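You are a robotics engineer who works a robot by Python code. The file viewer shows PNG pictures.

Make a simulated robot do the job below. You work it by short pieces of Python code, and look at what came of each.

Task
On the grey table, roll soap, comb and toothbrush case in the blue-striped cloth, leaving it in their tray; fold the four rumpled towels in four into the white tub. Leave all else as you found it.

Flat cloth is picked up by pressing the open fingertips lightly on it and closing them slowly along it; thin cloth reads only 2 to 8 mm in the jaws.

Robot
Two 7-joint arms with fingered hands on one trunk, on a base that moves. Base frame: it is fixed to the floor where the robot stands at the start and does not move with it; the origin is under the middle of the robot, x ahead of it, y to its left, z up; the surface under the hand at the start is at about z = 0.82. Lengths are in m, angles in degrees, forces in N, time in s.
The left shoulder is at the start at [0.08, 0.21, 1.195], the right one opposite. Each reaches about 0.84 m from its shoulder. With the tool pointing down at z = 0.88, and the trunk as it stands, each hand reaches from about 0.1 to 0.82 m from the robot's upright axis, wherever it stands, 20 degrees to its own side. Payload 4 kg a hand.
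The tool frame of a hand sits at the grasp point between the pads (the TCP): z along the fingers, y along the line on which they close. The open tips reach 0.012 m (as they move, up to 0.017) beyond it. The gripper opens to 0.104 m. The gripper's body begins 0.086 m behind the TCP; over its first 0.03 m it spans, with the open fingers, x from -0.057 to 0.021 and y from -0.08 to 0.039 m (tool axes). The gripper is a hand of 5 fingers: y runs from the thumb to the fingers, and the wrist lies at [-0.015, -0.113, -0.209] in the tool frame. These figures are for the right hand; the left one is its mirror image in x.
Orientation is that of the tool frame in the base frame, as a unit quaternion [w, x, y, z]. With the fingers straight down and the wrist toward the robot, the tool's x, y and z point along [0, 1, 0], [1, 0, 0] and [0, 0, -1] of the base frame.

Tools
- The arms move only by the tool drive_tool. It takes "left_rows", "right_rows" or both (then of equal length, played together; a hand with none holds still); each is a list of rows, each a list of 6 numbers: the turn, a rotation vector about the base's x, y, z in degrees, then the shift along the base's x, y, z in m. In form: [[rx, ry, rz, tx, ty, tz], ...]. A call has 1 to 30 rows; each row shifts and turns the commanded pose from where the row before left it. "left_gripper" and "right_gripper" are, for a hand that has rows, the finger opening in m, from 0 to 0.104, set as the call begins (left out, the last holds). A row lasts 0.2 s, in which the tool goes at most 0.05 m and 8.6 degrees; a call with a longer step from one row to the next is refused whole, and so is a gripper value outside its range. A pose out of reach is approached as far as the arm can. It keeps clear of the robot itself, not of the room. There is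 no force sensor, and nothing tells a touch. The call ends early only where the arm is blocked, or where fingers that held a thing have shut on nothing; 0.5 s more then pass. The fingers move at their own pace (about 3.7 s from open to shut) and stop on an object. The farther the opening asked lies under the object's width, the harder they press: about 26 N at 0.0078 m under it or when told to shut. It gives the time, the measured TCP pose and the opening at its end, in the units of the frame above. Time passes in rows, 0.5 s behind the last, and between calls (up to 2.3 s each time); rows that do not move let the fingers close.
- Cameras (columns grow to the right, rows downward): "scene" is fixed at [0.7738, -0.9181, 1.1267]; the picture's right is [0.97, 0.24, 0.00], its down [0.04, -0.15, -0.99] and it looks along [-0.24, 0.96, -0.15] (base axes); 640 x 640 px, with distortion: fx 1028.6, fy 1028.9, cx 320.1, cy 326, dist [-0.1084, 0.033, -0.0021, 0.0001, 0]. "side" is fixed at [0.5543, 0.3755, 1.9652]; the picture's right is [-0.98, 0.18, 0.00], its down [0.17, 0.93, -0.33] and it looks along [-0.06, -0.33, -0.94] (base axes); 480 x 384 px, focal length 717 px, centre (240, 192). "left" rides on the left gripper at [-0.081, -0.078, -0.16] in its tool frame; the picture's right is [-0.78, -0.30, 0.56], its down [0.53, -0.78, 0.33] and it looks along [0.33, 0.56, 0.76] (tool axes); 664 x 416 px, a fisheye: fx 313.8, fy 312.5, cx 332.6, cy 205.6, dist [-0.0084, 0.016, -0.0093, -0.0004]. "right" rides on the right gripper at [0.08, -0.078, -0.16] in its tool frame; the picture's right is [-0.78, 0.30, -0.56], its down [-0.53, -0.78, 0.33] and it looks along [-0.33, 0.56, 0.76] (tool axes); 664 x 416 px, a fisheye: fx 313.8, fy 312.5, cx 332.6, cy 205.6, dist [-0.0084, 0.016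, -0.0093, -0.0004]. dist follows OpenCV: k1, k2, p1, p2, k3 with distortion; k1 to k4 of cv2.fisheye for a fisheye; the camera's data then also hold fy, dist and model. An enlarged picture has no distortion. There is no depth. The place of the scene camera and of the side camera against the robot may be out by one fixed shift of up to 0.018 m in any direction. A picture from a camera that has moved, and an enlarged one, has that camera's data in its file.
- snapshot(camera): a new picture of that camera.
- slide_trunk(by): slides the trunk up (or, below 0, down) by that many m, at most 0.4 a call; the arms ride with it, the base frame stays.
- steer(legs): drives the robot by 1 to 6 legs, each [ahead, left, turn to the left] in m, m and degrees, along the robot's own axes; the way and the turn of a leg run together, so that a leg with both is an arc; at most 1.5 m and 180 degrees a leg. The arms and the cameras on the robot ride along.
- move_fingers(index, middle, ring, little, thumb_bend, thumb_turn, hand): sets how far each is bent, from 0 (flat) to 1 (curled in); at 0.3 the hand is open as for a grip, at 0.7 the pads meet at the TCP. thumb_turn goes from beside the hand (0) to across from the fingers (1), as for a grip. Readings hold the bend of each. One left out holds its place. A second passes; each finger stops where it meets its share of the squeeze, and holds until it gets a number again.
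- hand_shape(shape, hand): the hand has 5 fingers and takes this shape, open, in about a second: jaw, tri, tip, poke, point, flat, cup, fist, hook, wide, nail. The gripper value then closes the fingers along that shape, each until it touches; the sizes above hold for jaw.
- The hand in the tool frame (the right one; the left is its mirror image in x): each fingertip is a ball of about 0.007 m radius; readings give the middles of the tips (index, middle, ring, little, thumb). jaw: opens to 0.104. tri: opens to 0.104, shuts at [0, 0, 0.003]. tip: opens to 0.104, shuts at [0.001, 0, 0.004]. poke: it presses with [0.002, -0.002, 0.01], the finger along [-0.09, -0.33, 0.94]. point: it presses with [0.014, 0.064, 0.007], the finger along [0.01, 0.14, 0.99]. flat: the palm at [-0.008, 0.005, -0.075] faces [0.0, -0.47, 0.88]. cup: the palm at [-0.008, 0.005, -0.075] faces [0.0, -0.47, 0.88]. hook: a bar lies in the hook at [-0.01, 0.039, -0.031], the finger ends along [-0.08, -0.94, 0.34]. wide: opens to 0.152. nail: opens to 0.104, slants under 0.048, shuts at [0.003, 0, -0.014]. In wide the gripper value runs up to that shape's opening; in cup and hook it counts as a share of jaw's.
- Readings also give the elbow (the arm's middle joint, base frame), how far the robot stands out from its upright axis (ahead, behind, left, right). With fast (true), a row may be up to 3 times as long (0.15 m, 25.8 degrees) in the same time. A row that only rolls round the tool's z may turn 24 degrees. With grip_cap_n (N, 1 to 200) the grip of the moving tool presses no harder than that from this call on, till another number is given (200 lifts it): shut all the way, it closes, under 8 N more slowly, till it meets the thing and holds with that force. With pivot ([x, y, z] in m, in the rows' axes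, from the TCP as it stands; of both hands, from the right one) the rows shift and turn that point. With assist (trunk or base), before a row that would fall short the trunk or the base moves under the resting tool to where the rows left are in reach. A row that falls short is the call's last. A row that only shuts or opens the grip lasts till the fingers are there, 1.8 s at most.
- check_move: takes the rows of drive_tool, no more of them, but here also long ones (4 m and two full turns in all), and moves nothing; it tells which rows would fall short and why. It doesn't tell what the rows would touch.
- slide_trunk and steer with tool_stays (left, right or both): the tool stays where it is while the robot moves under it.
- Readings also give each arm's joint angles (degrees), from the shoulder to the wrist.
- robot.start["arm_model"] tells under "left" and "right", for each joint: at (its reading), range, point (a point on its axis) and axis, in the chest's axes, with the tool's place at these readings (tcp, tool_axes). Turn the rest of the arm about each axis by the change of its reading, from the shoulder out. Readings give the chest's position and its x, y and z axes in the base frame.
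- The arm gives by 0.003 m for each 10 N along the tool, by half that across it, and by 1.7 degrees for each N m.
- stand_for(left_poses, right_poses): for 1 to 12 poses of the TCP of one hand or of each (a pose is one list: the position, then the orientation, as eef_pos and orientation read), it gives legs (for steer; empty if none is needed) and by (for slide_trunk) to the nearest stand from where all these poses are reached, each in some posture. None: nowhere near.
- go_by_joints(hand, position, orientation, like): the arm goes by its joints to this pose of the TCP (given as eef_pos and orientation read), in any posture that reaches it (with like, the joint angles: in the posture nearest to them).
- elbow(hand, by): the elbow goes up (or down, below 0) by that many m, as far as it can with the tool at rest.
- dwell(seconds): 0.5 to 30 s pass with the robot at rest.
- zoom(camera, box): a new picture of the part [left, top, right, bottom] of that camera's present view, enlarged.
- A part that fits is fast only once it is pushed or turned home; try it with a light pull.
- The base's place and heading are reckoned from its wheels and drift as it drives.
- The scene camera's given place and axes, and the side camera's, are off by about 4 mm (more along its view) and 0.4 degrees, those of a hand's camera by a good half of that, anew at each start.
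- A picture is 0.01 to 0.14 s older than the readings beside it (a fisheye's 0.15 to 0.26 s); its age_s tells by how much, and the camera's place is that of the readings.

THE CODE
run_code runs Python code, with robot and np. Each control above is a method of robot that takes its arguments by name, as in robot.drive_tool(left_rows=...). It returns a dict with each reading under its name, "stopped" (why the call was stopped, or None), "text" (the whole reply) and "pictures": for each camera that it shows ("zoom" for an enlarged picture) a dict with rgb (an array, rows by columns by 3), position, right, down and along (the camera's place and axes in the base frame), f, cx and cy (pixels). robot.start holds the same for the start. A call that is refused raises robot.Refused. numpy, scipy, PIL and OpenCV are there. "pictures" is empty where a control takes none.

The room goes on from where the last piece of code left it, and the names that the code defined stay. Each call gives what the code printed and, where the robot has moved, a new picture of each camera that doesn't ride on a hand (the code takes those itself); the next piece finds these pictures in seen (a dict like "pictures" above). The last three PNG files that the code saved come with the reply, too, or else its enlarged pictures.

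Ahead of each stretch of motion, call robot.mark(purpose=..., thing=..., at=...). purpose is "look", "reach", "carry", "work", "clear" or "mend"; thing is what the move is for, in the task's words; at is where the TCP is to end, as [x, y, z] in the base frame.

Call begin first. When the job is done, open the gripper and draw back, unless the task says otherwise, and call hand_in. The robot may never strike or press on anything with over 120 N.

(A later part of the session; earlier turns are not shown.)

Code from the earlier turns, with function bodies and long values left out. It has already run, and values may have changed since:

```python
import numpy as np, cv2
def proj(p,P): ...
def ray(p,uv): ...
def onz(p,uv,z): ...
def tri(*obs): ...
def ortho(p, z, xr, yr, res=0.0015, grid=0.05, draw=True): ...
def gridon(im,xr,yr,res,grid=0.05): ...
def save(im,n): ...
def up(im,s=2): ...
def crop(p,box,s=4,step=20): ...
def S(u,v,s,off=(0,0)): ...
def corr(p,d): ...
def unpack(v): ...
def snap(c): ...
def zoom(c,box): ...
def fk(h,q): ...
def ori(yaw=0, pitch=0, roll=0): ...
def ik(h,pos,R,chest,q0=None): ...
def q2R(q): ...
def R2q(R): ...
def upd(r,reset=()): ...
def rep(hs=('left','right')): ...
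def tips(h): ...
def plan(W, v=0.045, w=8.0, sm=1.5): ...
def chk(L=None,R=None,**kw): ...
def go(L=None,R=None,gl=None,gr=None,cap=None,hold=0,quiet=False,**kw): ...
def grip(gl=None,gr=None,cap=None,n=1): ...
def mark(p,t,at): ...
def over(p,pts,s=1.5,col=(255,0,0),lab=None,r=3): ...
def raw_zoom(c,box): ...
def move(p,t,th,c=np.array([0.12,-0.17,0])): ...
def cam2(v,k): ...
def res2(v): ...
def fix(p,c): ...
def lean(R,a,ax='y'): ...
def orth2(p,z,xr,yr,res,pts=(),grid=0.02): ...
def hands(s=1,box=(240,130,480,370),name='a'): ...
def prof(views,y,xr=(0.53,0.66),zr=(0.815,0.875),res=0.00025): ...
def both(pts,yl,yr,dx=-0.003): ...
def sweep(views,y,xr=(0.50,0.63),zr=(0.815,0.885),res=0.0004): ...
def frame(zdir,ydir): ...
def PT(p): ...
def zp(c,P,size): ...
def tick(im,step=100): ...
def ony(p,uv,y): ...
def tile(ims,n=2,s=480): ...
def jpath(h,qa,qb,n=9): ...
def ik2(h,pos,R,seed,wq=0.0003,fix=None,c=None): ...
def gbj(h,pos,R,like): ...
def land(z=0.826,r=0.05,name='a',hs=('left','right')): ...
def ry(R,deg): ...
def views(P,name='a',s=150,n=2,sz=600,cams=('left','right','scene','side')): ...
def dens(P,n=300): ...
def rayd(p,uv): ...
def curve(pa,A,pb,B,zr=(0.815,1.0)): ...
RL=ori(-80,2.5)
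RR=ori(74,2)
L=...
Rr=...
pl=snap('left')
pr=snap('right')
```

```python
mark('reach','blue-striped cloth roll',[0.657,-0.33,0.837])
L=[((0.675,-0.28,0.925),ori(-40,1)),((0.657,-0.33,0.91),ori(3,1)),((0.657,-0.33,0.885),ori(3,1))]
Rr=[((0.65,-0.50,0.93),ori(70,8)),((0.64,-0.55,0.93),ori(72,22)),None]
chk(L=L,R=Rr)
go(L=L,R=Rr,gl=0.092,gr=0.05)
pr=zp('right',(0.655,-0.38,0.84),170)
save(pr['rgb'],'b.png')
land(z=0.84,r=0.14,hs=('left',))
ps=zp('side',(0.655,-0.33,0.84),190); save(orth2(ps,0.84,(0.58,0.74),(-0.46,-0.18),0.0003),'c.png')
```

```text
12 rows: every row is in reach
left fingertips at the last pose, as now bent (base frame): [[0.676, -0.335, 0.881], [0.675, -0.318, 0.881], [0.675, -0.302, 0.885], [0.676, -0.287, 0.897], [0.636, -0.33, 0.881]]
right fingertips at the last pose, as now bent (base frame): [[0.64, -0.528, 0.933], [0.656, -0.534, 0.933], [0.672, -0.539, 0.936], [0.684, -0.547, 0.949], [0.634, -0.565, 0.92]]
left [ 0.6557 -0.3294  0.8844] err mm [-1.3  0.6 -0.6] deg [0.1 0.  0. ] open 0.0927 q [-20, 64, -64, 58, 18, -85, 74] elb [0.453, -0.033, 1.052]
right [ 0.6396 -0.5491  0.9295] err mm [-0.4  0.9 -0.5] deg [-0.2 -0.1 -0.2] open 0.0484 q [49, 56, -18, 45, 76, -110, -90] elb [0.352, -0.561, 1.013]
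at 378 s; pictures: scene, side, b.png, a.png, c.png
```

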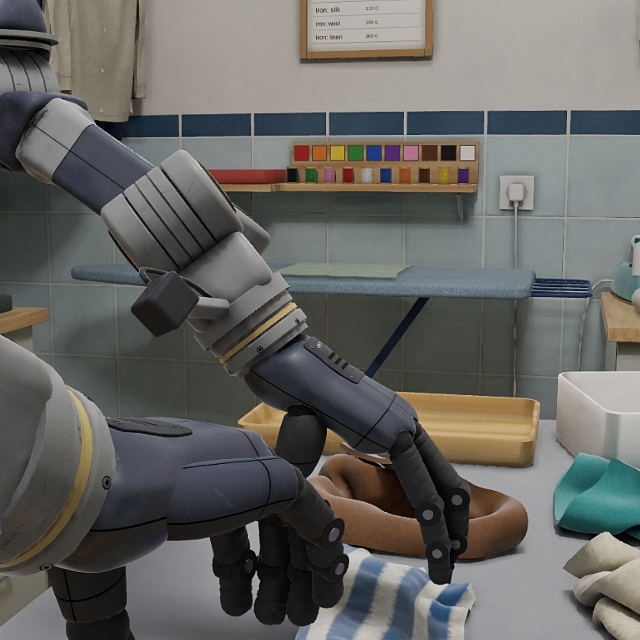

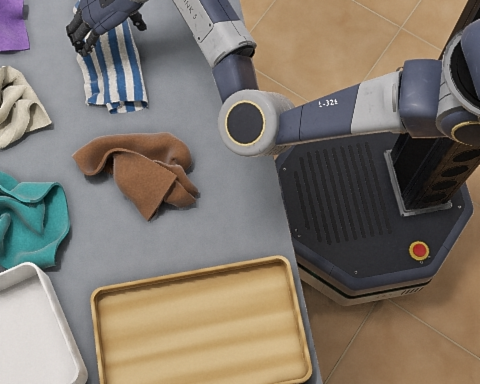

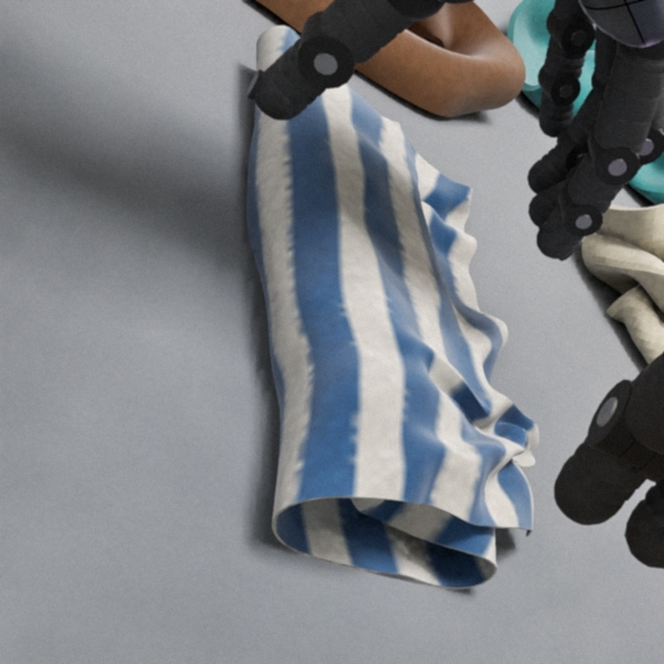

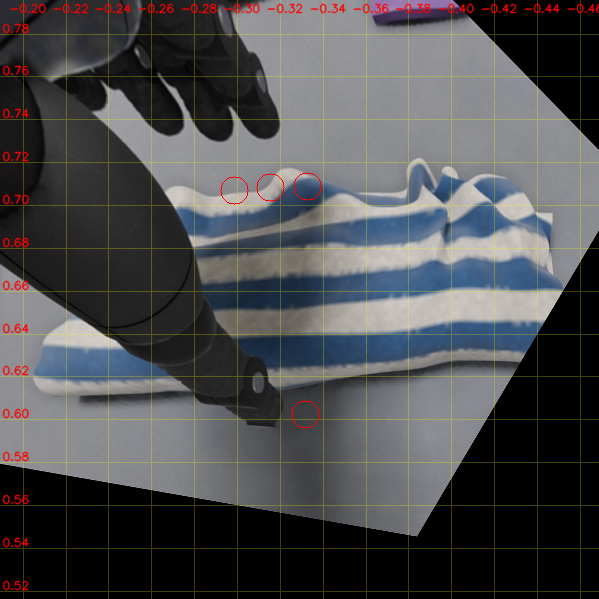

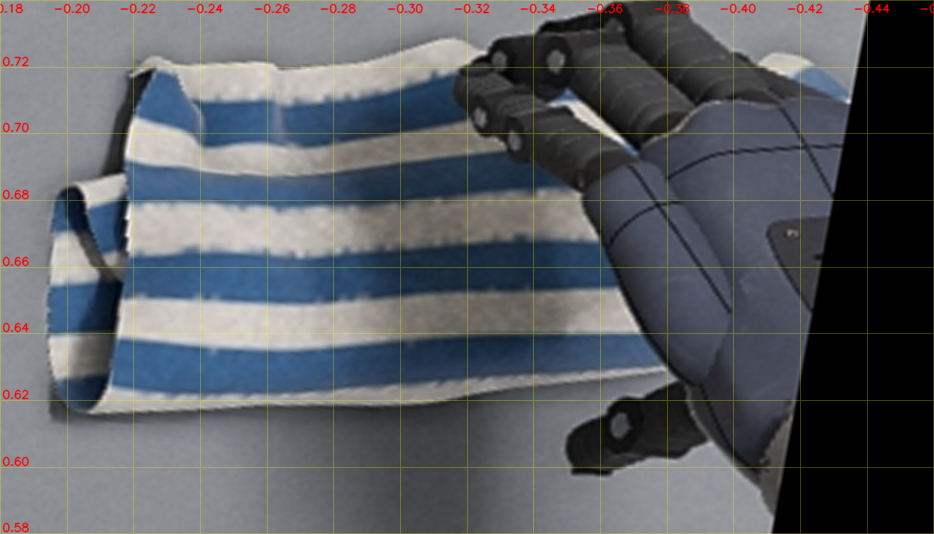

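```python
go(L=[((0.661,-0.33,0.868),ori(3.5,1)),((0.661,-0.33,0.8372),None)],v=0.015,sm=0.5)
go(L=[((0.664,-0.33,0.8372),None)],gl=0.025,cap=28,v=0.0004,hold=2)
print(tips('left').round(4))
land(z=0.84,r=0.14,hs=('left',))
save(zp('right',(0.655,-0.38,0.84),170)['rgb'],'b.png')
```

```text
left [ 0.6593 -0.3289  0.8365] err mm [-1.7  1.1 -0.7] deg [ 0.2  0.1 -0.1] open 0.0927 q [-22, 60, -66, 53, 16, -78, 76] elb [0.444, -0.034, 1.039]
left [ 0.6624 -0.3293  0.8377] err mm [-1.6  0.7  0.5] deg [ 0.2  0.1 -0.2] open 0.0336 q [-22, 61, -66, 52, 16, -78, 76] elb [0.445, -0.036, 1.041]
[[ 0.6879 -0.3345  0.8327]
 [ 0.6856 -0.3164  0.833 ]
 [ 0.6826 -0.3011  0.8387]
 [ 0.6767 -0.2858  0.8501]
 [ 0.6281 -0.3355  0.8331]]
at 383 s; pictures: scene, side, a.png, b.png
```

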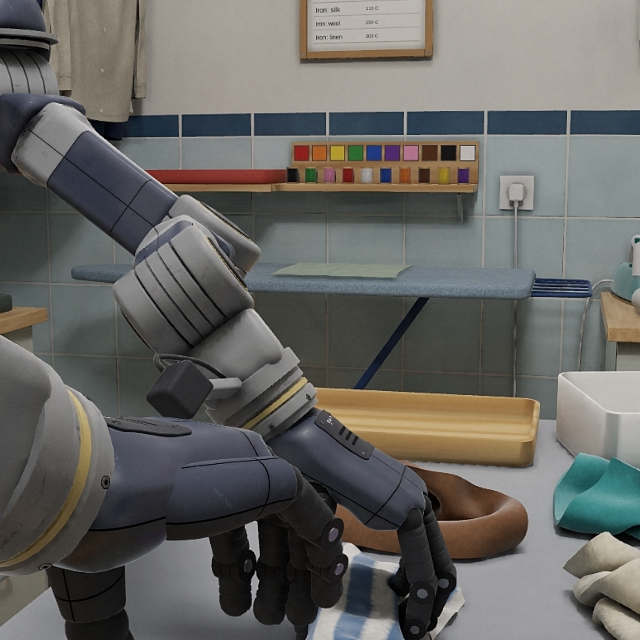

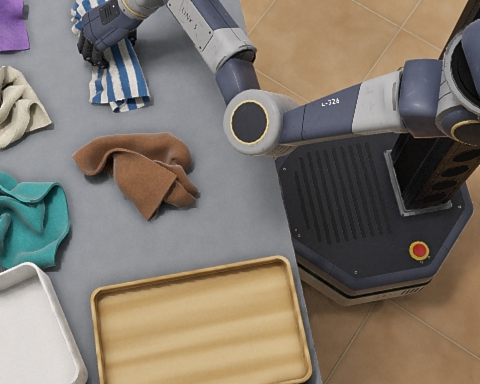

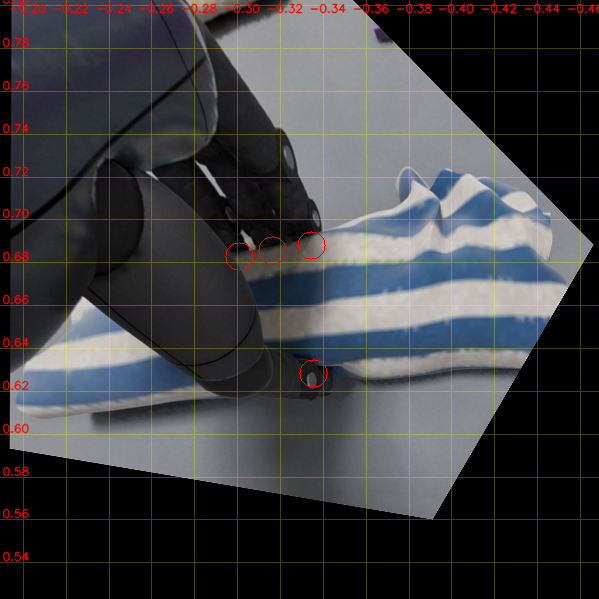

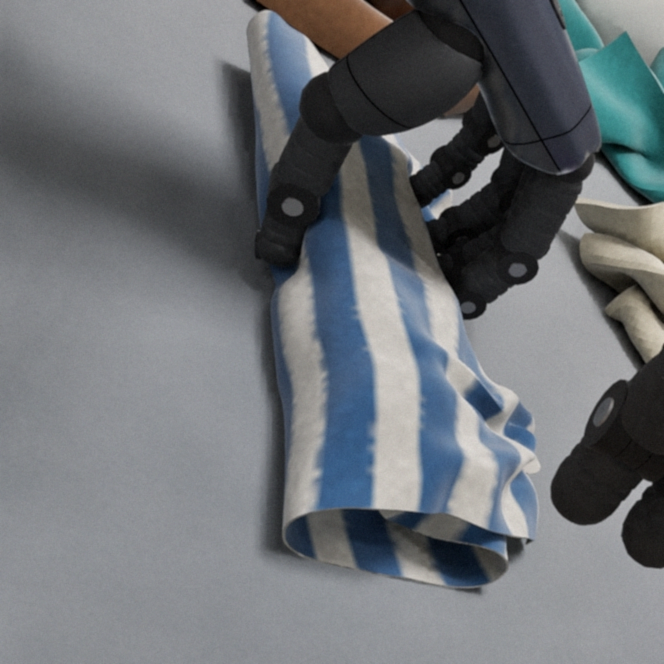

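```python
Lp=[((0.664,-0.325,0.885),ori(2,1)),((0.655,-0.26,0.94),ori(-12,1)),((0.62,-0.02,0.945),ori(-55,1)),((0.595,0.17,0.935),ori(-88,1)),((0.593,0.23,0.895),ori(-93.5,1)),((0.593,0.228,0.872),None),((0.593,0.203,0.853),None),((0.593,0.186,0.8445),None)]
vv=[0.025,0.045,0.048,0.048,0.04,0.025,0.016,0.01]
chk(L=Lp,v=vv,w=8.4)
```

```text
22 rows: every row is in reach
left fingertips at the last pose, as now bent (base frame): [[0.585, 0.162, 0.839], [0.603, 0.162, 0.839], [0.618, 0.163, 0.844], [0.634, 0.167, 0.856], [0.59, 0.222, 0.84]]
at 383 s; pictures: scene, side
```

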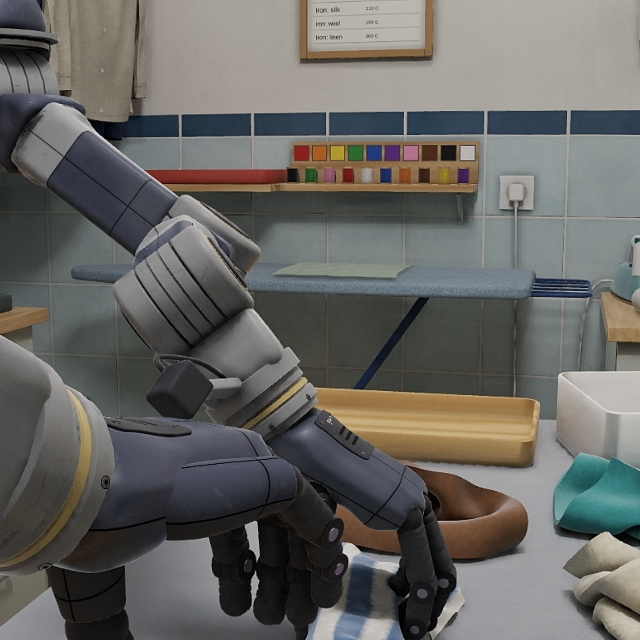

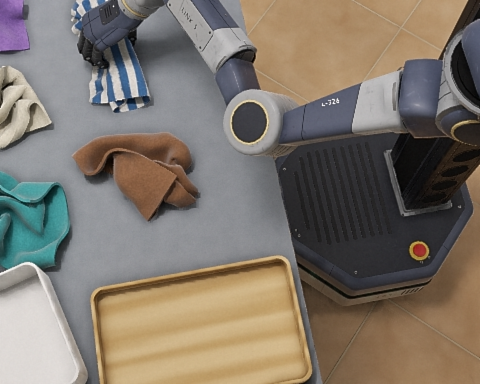

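```python
mark('carry','blue-striped cloth roll',[0.593,0.186,0.8445])
zl0=zoom('left',(150,60,560,400))
go(L=[((0.664,-0.328,0.868),None)],v=0.016)
zl1=zoom('left',(150,60,560,400)); zr1=zp('right',(0.655,-0.36,0.86),190)
save(tile([zl0['rgb'],zl1['rgb'],zr1['rgb'],zp('scene',(0.655,-0.26,0.87),260)['rgb']],2,600),'a.png')
print(tips('left').round(4))
```

```text
left [ 0.6633 -0.3276  0.8674] err mm [-0.7  0.4 -0.6] deg [ 0.2  0.1 -0.1] open 0.0322 q [-21, 63, -65, 56, 17, -82, 74] elb [0.45, -0.033, 1.049]
[[ 0.6898 -0.3315  0.8626]
 [ 0.6865 -0.3147  0.8627]
 [ 0.6835 -0.2996  0.8666]
 [ 0.6763 -0.2835  0.8795]
 [ 0.629  -0.3338  0.8628]]
at 384 s; pictures: scene, side, a.png
```

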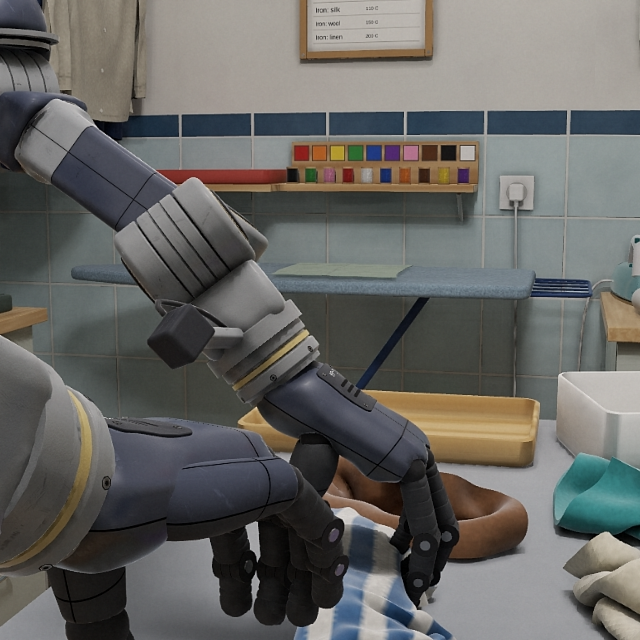

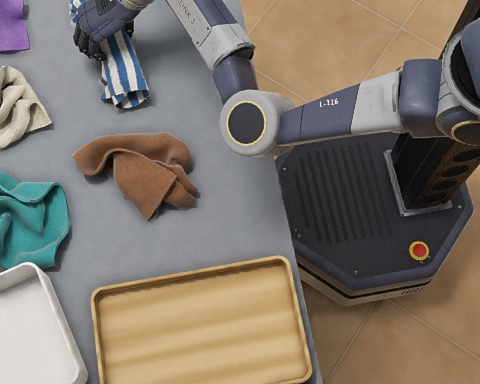

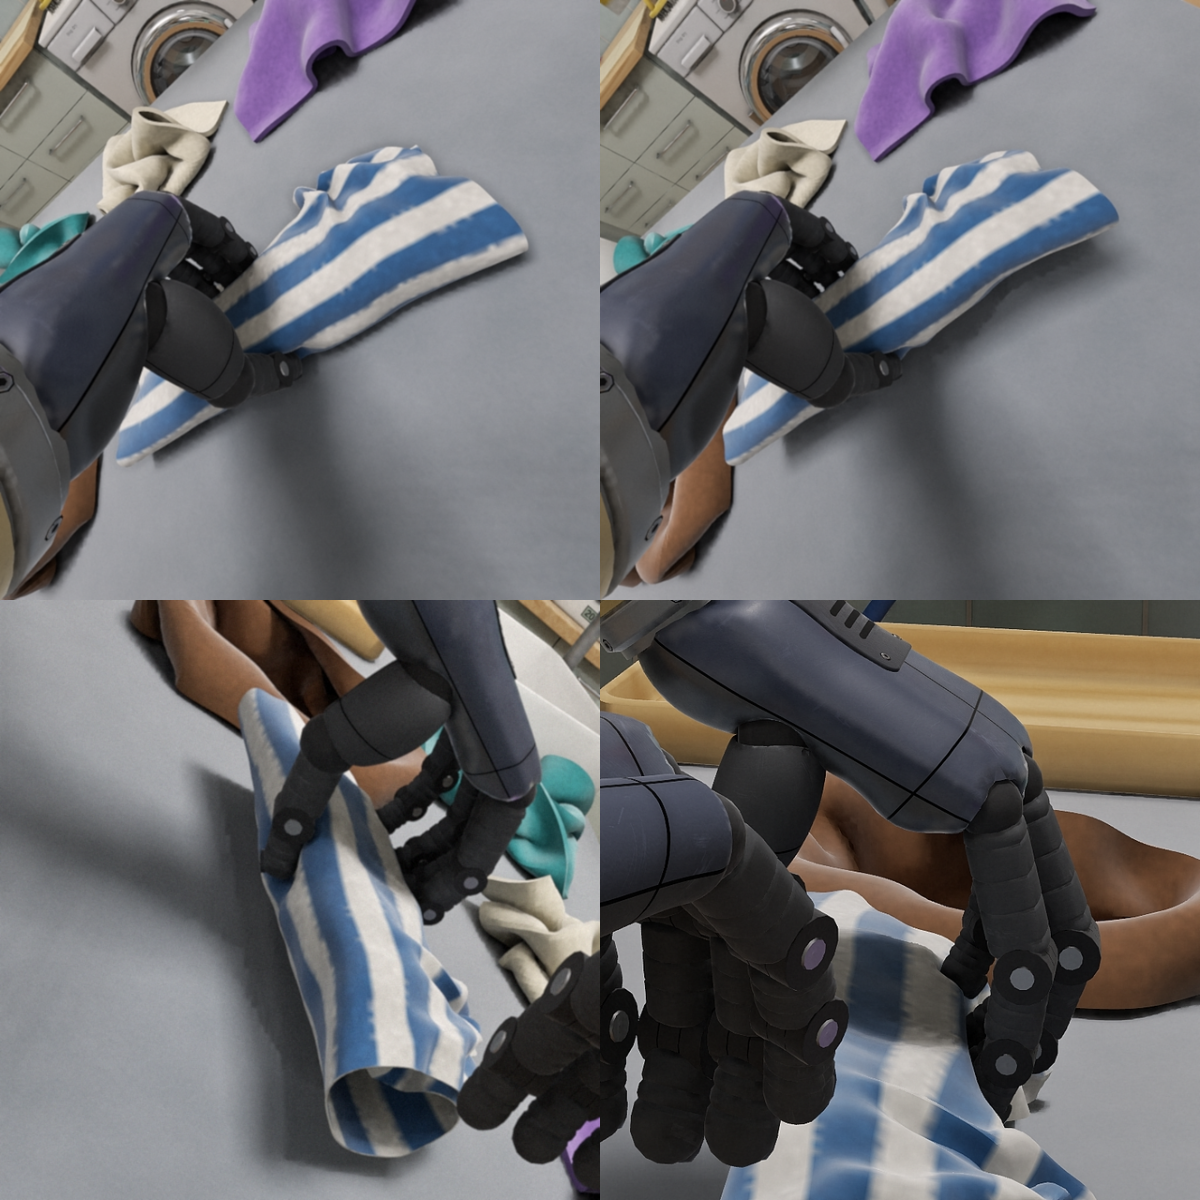

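```python
zl2=zoom('left',(150,60,560,400)); zr2=zp('right',(0.655,-0.36,0.86),190)
save(tile([zl1['rgb'],zl2['rgb'],tick(zr1['rgb']),tick(zr2['rgb'])],2,664),'a.png')
ps=zp('side',(0.655,-0.33,0.87),190); save(orth2(ps,0.87,(0.58,0.74),(-0.46,-0.18),0.0003),'c.png')
r=robot.snapshot(camera='side'); print(r.get('t'))
```

```text
None
at 384 s; pictures: a.png, c.png
```

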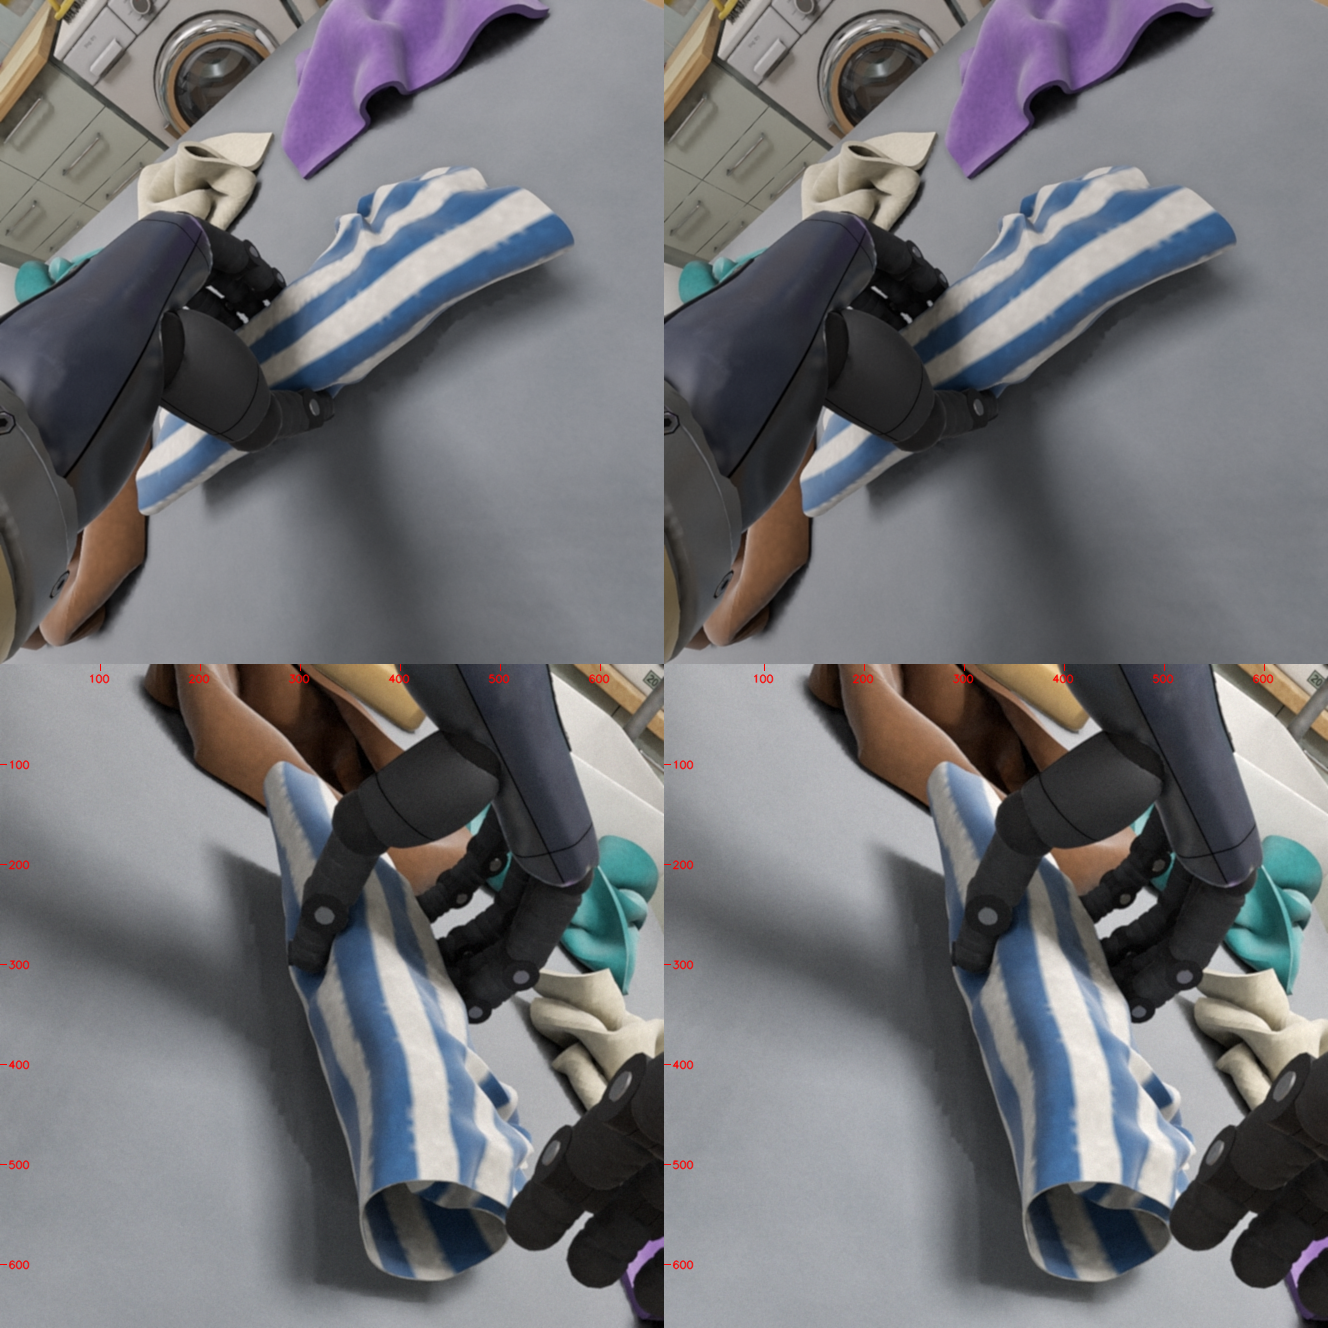

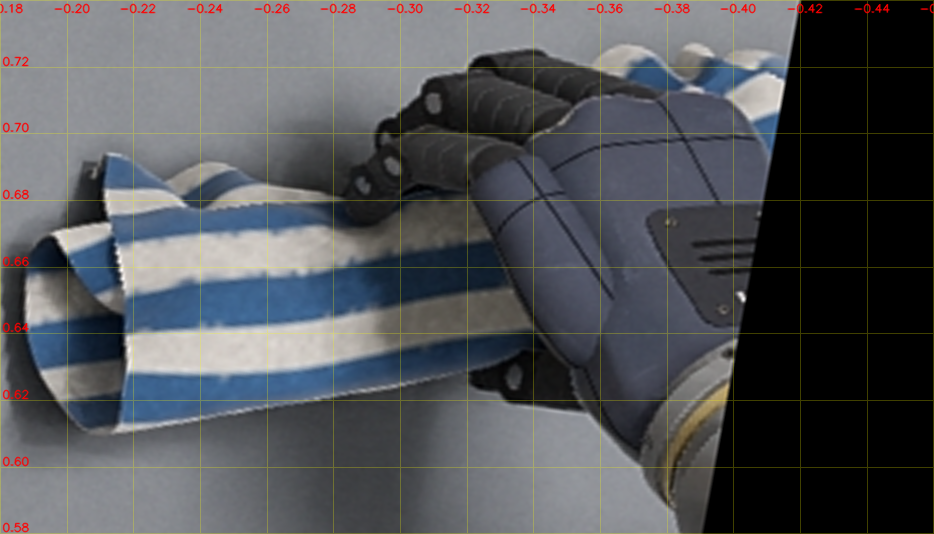

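```python
Lp=[((0.664,-0.315,0.895),ori(1,1)),((0.655,-0.26,0.94),ori(-12,1)),((0.62,-0.02,0.945),ori(-55,1)),((0.595,0.17,0.935),ori(-89,1)),((0.593,0.23,0.895),ori(-96,1)),((0.593,0.228,0.872),None),((0.593,0.203,0.853),None),((0.593,0.186,0.8445),None)]
go(L=Lp,v=vv,w=8.4)
save(tile([zoom('left',(130,40,550,416))['rgb'],zp('scene',(0.593,0.19,0.86),340)['rgb']],2,664),'a.png')
```

```text
left [0.5916 0.1877 0.8461] err mm [-1.4  1.7  1.6] deg [-0.4  0.1  0. ] open 0.0314 q [58, 60, -64, 56, 88, -101, -102] elb [0.318, 0.268, 1.034]
at 389 s; pictures: scene, side, a.png
```

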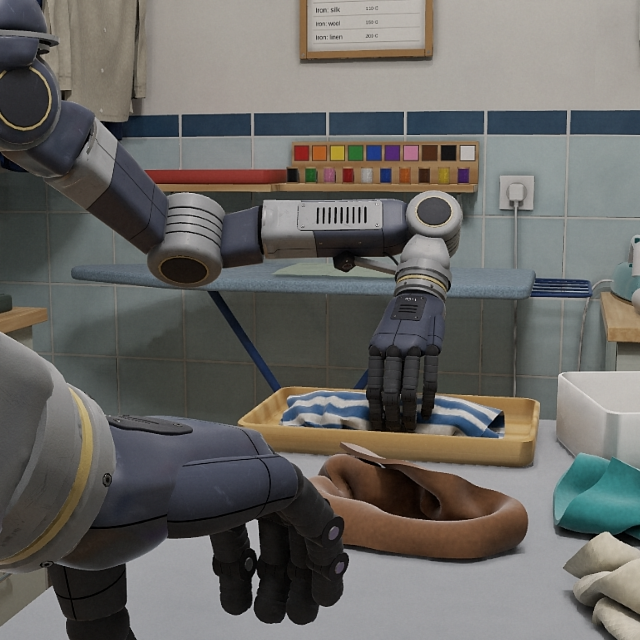

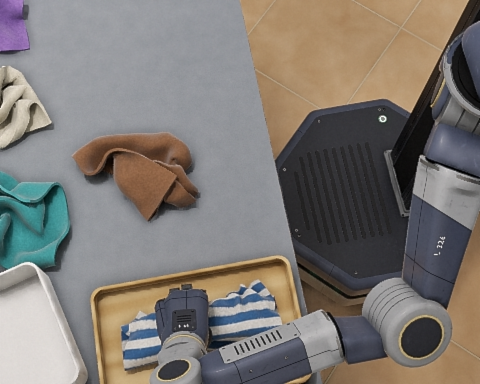

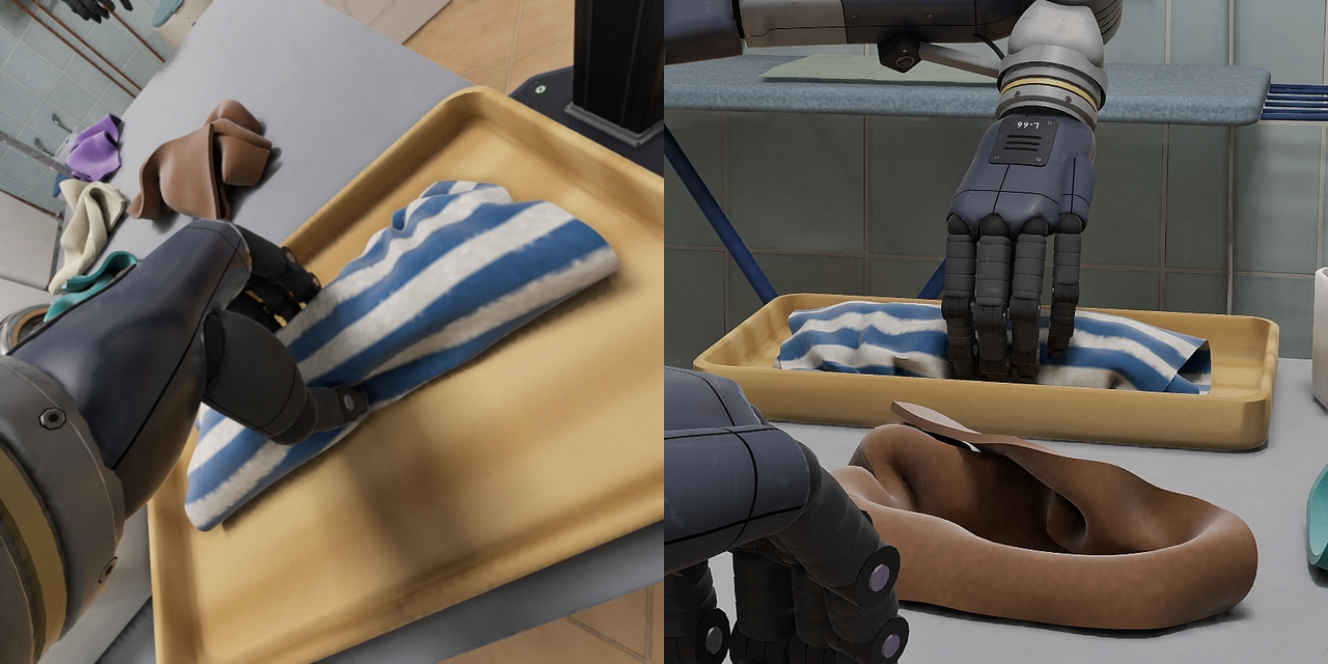

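```python
mark('clear','blue-striped cloth roll',[0.593,0.17,0.94])
grip(gl=0.07,n=3)
go(L=[((0.593,0.188,0.885),None),((0.595,0.165,0.945),ori(-88,1))],v=0.025)
save(tile([zp('left',(0.593,0.19,0.84),330)['rgb'],zp('scene',(0.593,0.19,0.86),300)['rgb']],2,664),'a.png')
save(zp('side',(0.593,0.19,0.84),200)['rgb'],'b.png')
```

```text
left [0.592  0.1863 0.844 ] err mm [-1.   0.3 -0.5] deg [-0.3 -0.   0. ] open 0.0714 q [58, 59, -64, 56, 88, -100, -102] elb [0.318, 0.267, 1.033]
left [0.5947 0.1659 0.9446] err mm [-0.3  0.9 -0.4] deg [ 0.2  0.  -0.1] open 0.0714 q [60, 65, -60, 69, 94, -103, -81] elb [0.317, 0.284, 1.059]
at 393 s; pictures: scene, side, a.png, b.png
```

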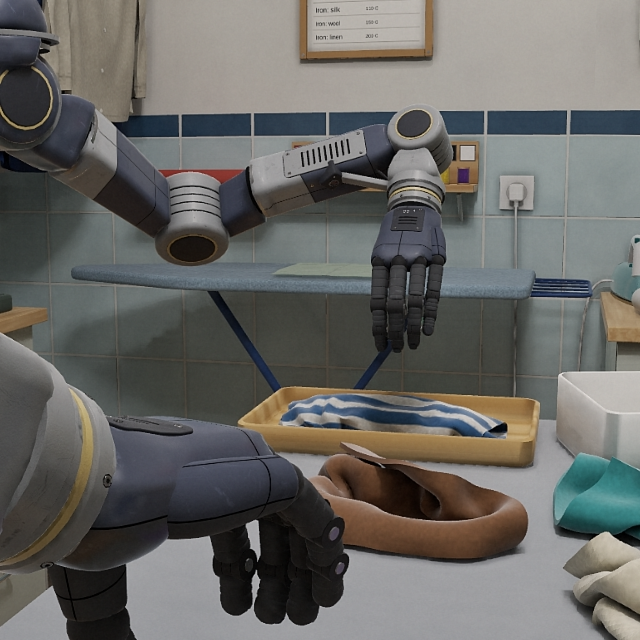

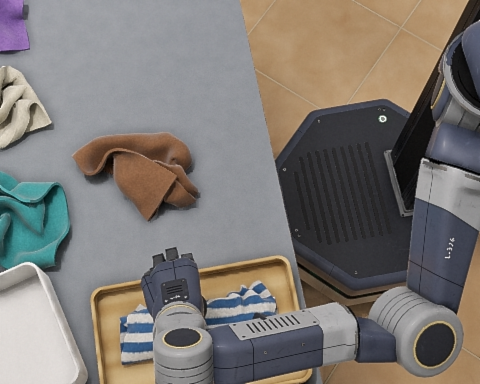

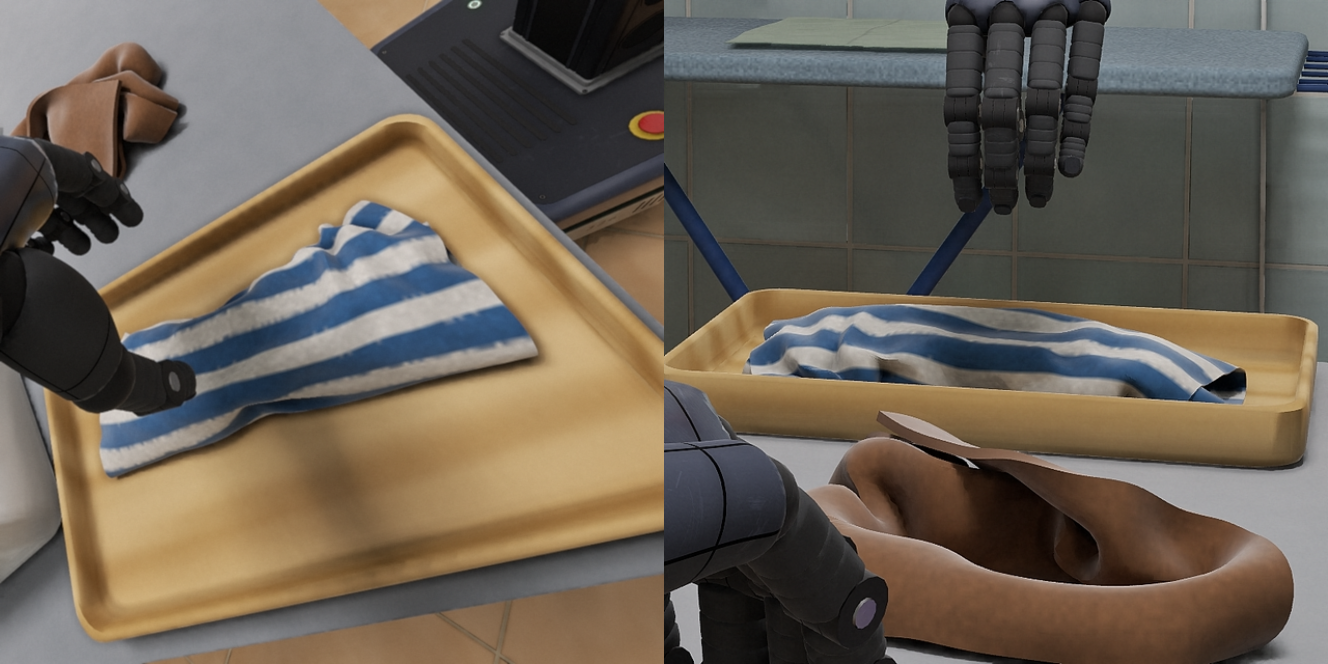

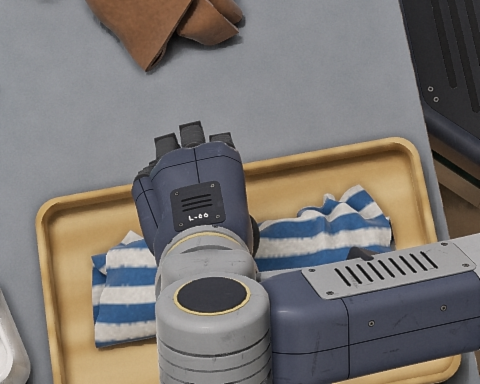

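```python
P=(0.65,-0.08,0.85)
zb={'side':zp('side',P,150),'scene':zp('scene',P,270),'left':zp('left',P,150),'right':zp('right',P,130)}
save(tile([tick(zb[k]['rgb']) for k in ('scene','left','right')]+[tick(cv2.resize(zb['side']['rgb'],None,fx=1,fy=1))],2,664),'a.png')
save(ortho(zb['side'],0.84,(0.52,0.80),(-0.20,0.05),0.0003,0.02),'b.png')
```

```text
at 393 s; pictures: a.png, b.png
```

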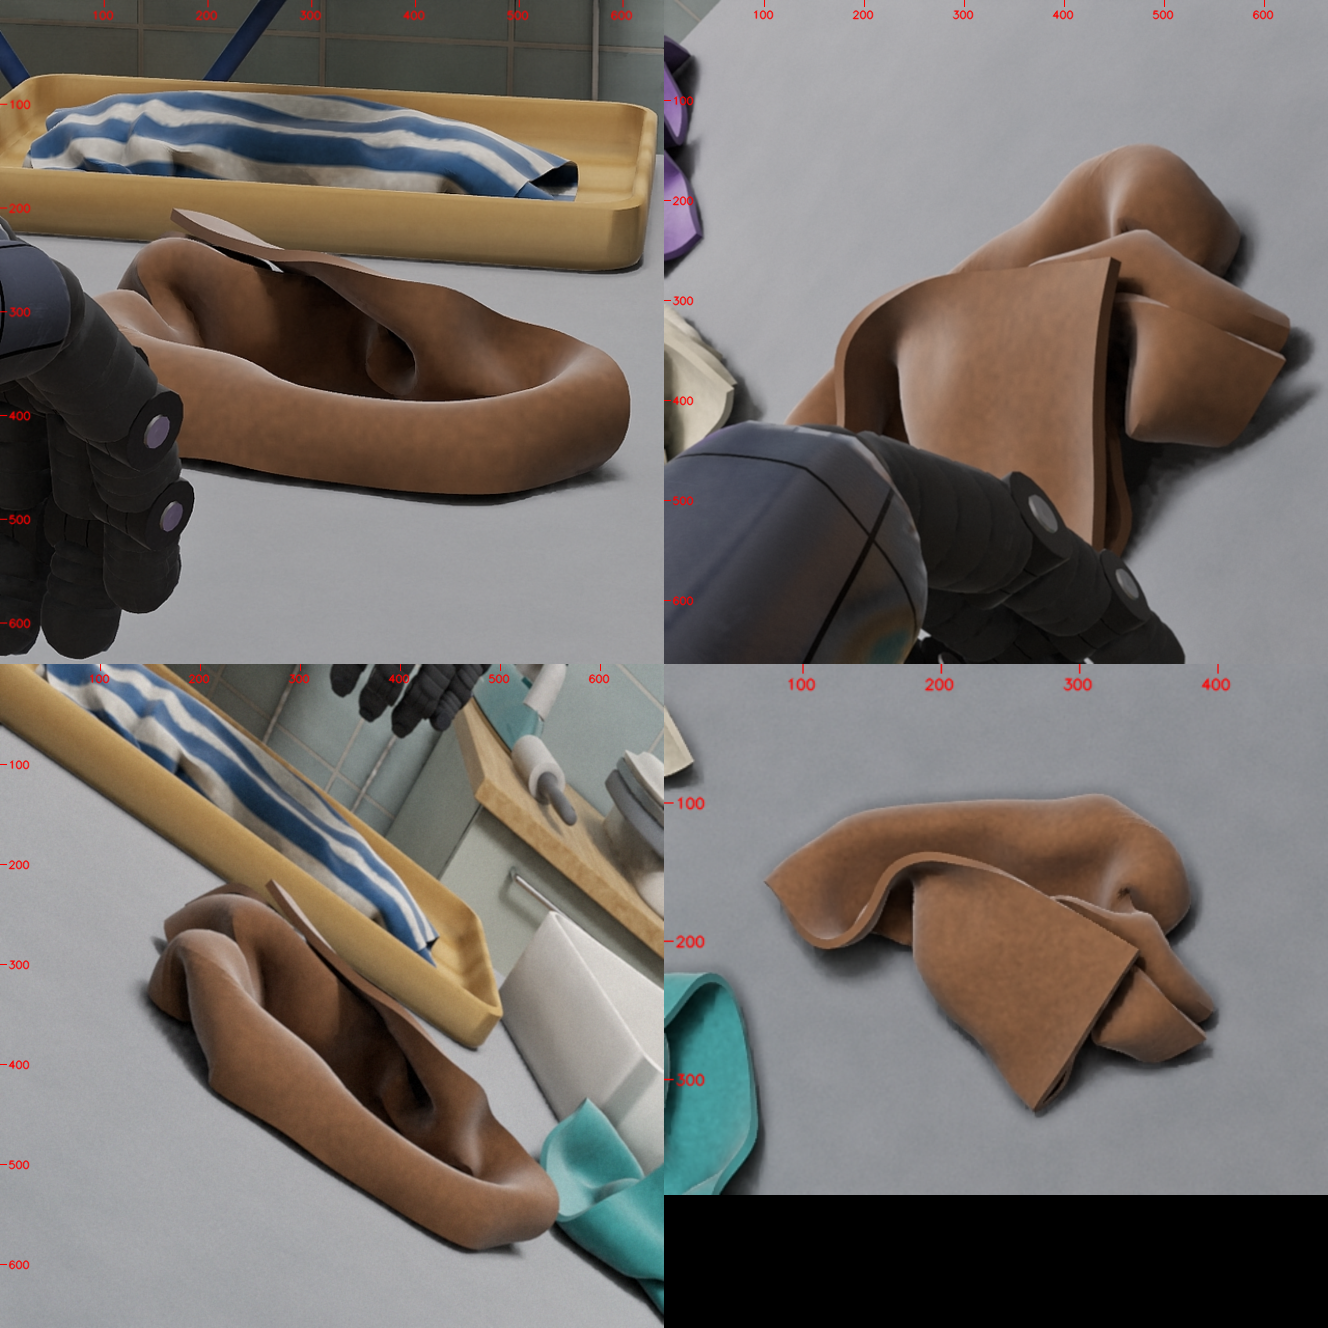

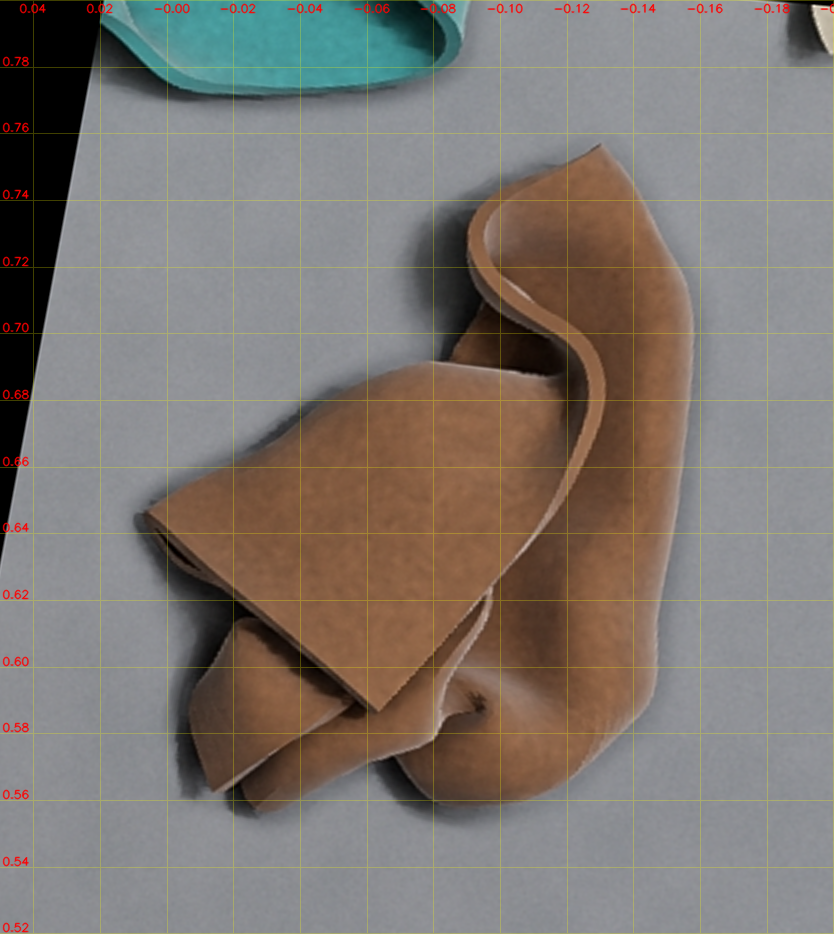

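```python
import cv2
P=(0.595,-0.05,0.87)
zc={'scene':zp('scene',P,110),'left':zp('left',P,80),'right':zp('right',P,70),'side':zp('side',P,70)}
save(tile([tick(zc[k]['rgb']) for k in ('scene','left','right','side')],2,664),'a.png')
```

```text
at 393 s; pictures: a.png
```

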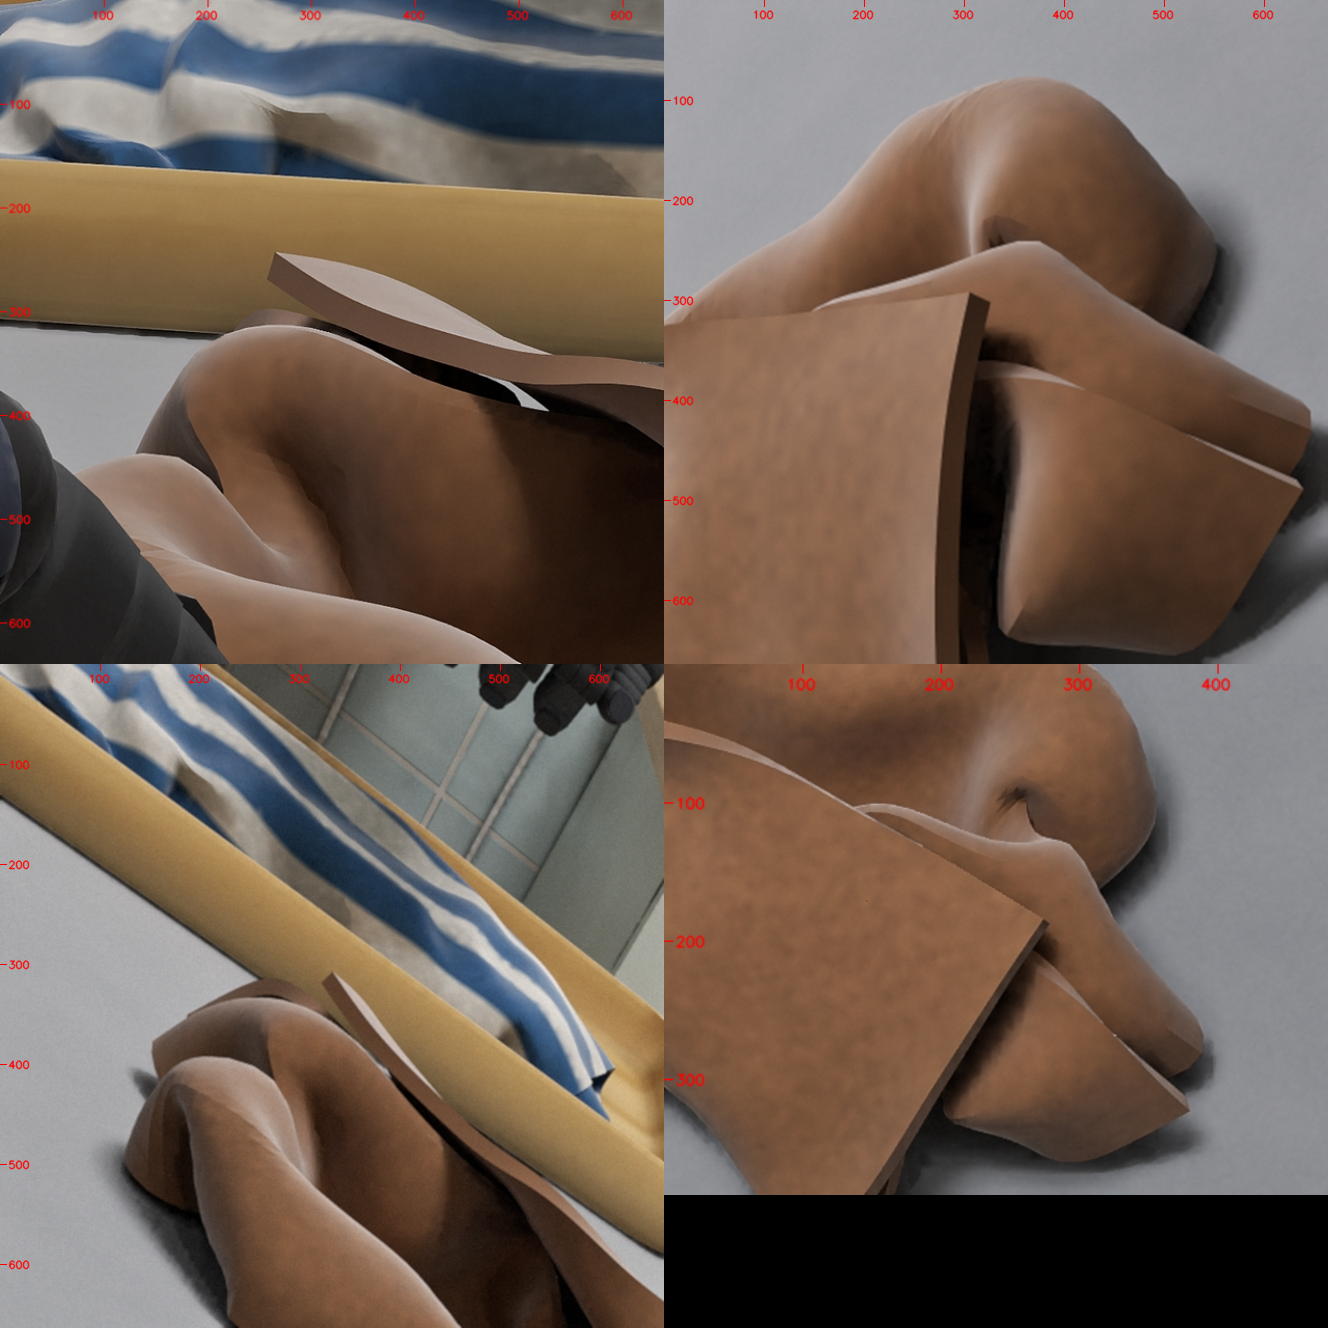

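```python
P=(0.63,-0.08,0.86)
zc={'scene':zp('scene',P,170),'right':zp('right',P,90),'side':zp('side',P,100),'left':zp('left',P,110)}
save(np.hstack([tick(zc['scene']['rgb']),tick(zc['right']['rgb'])[:640,:640]]),'a.png')
save(np.hstack([np.pad(tick(zc['side']['rgb']),((0,280),(0,0),(0,0))),tick(zc['left']['rgb'])]),'b.png')
```

```text
at 393 s; pictures: a.png, b.png
```

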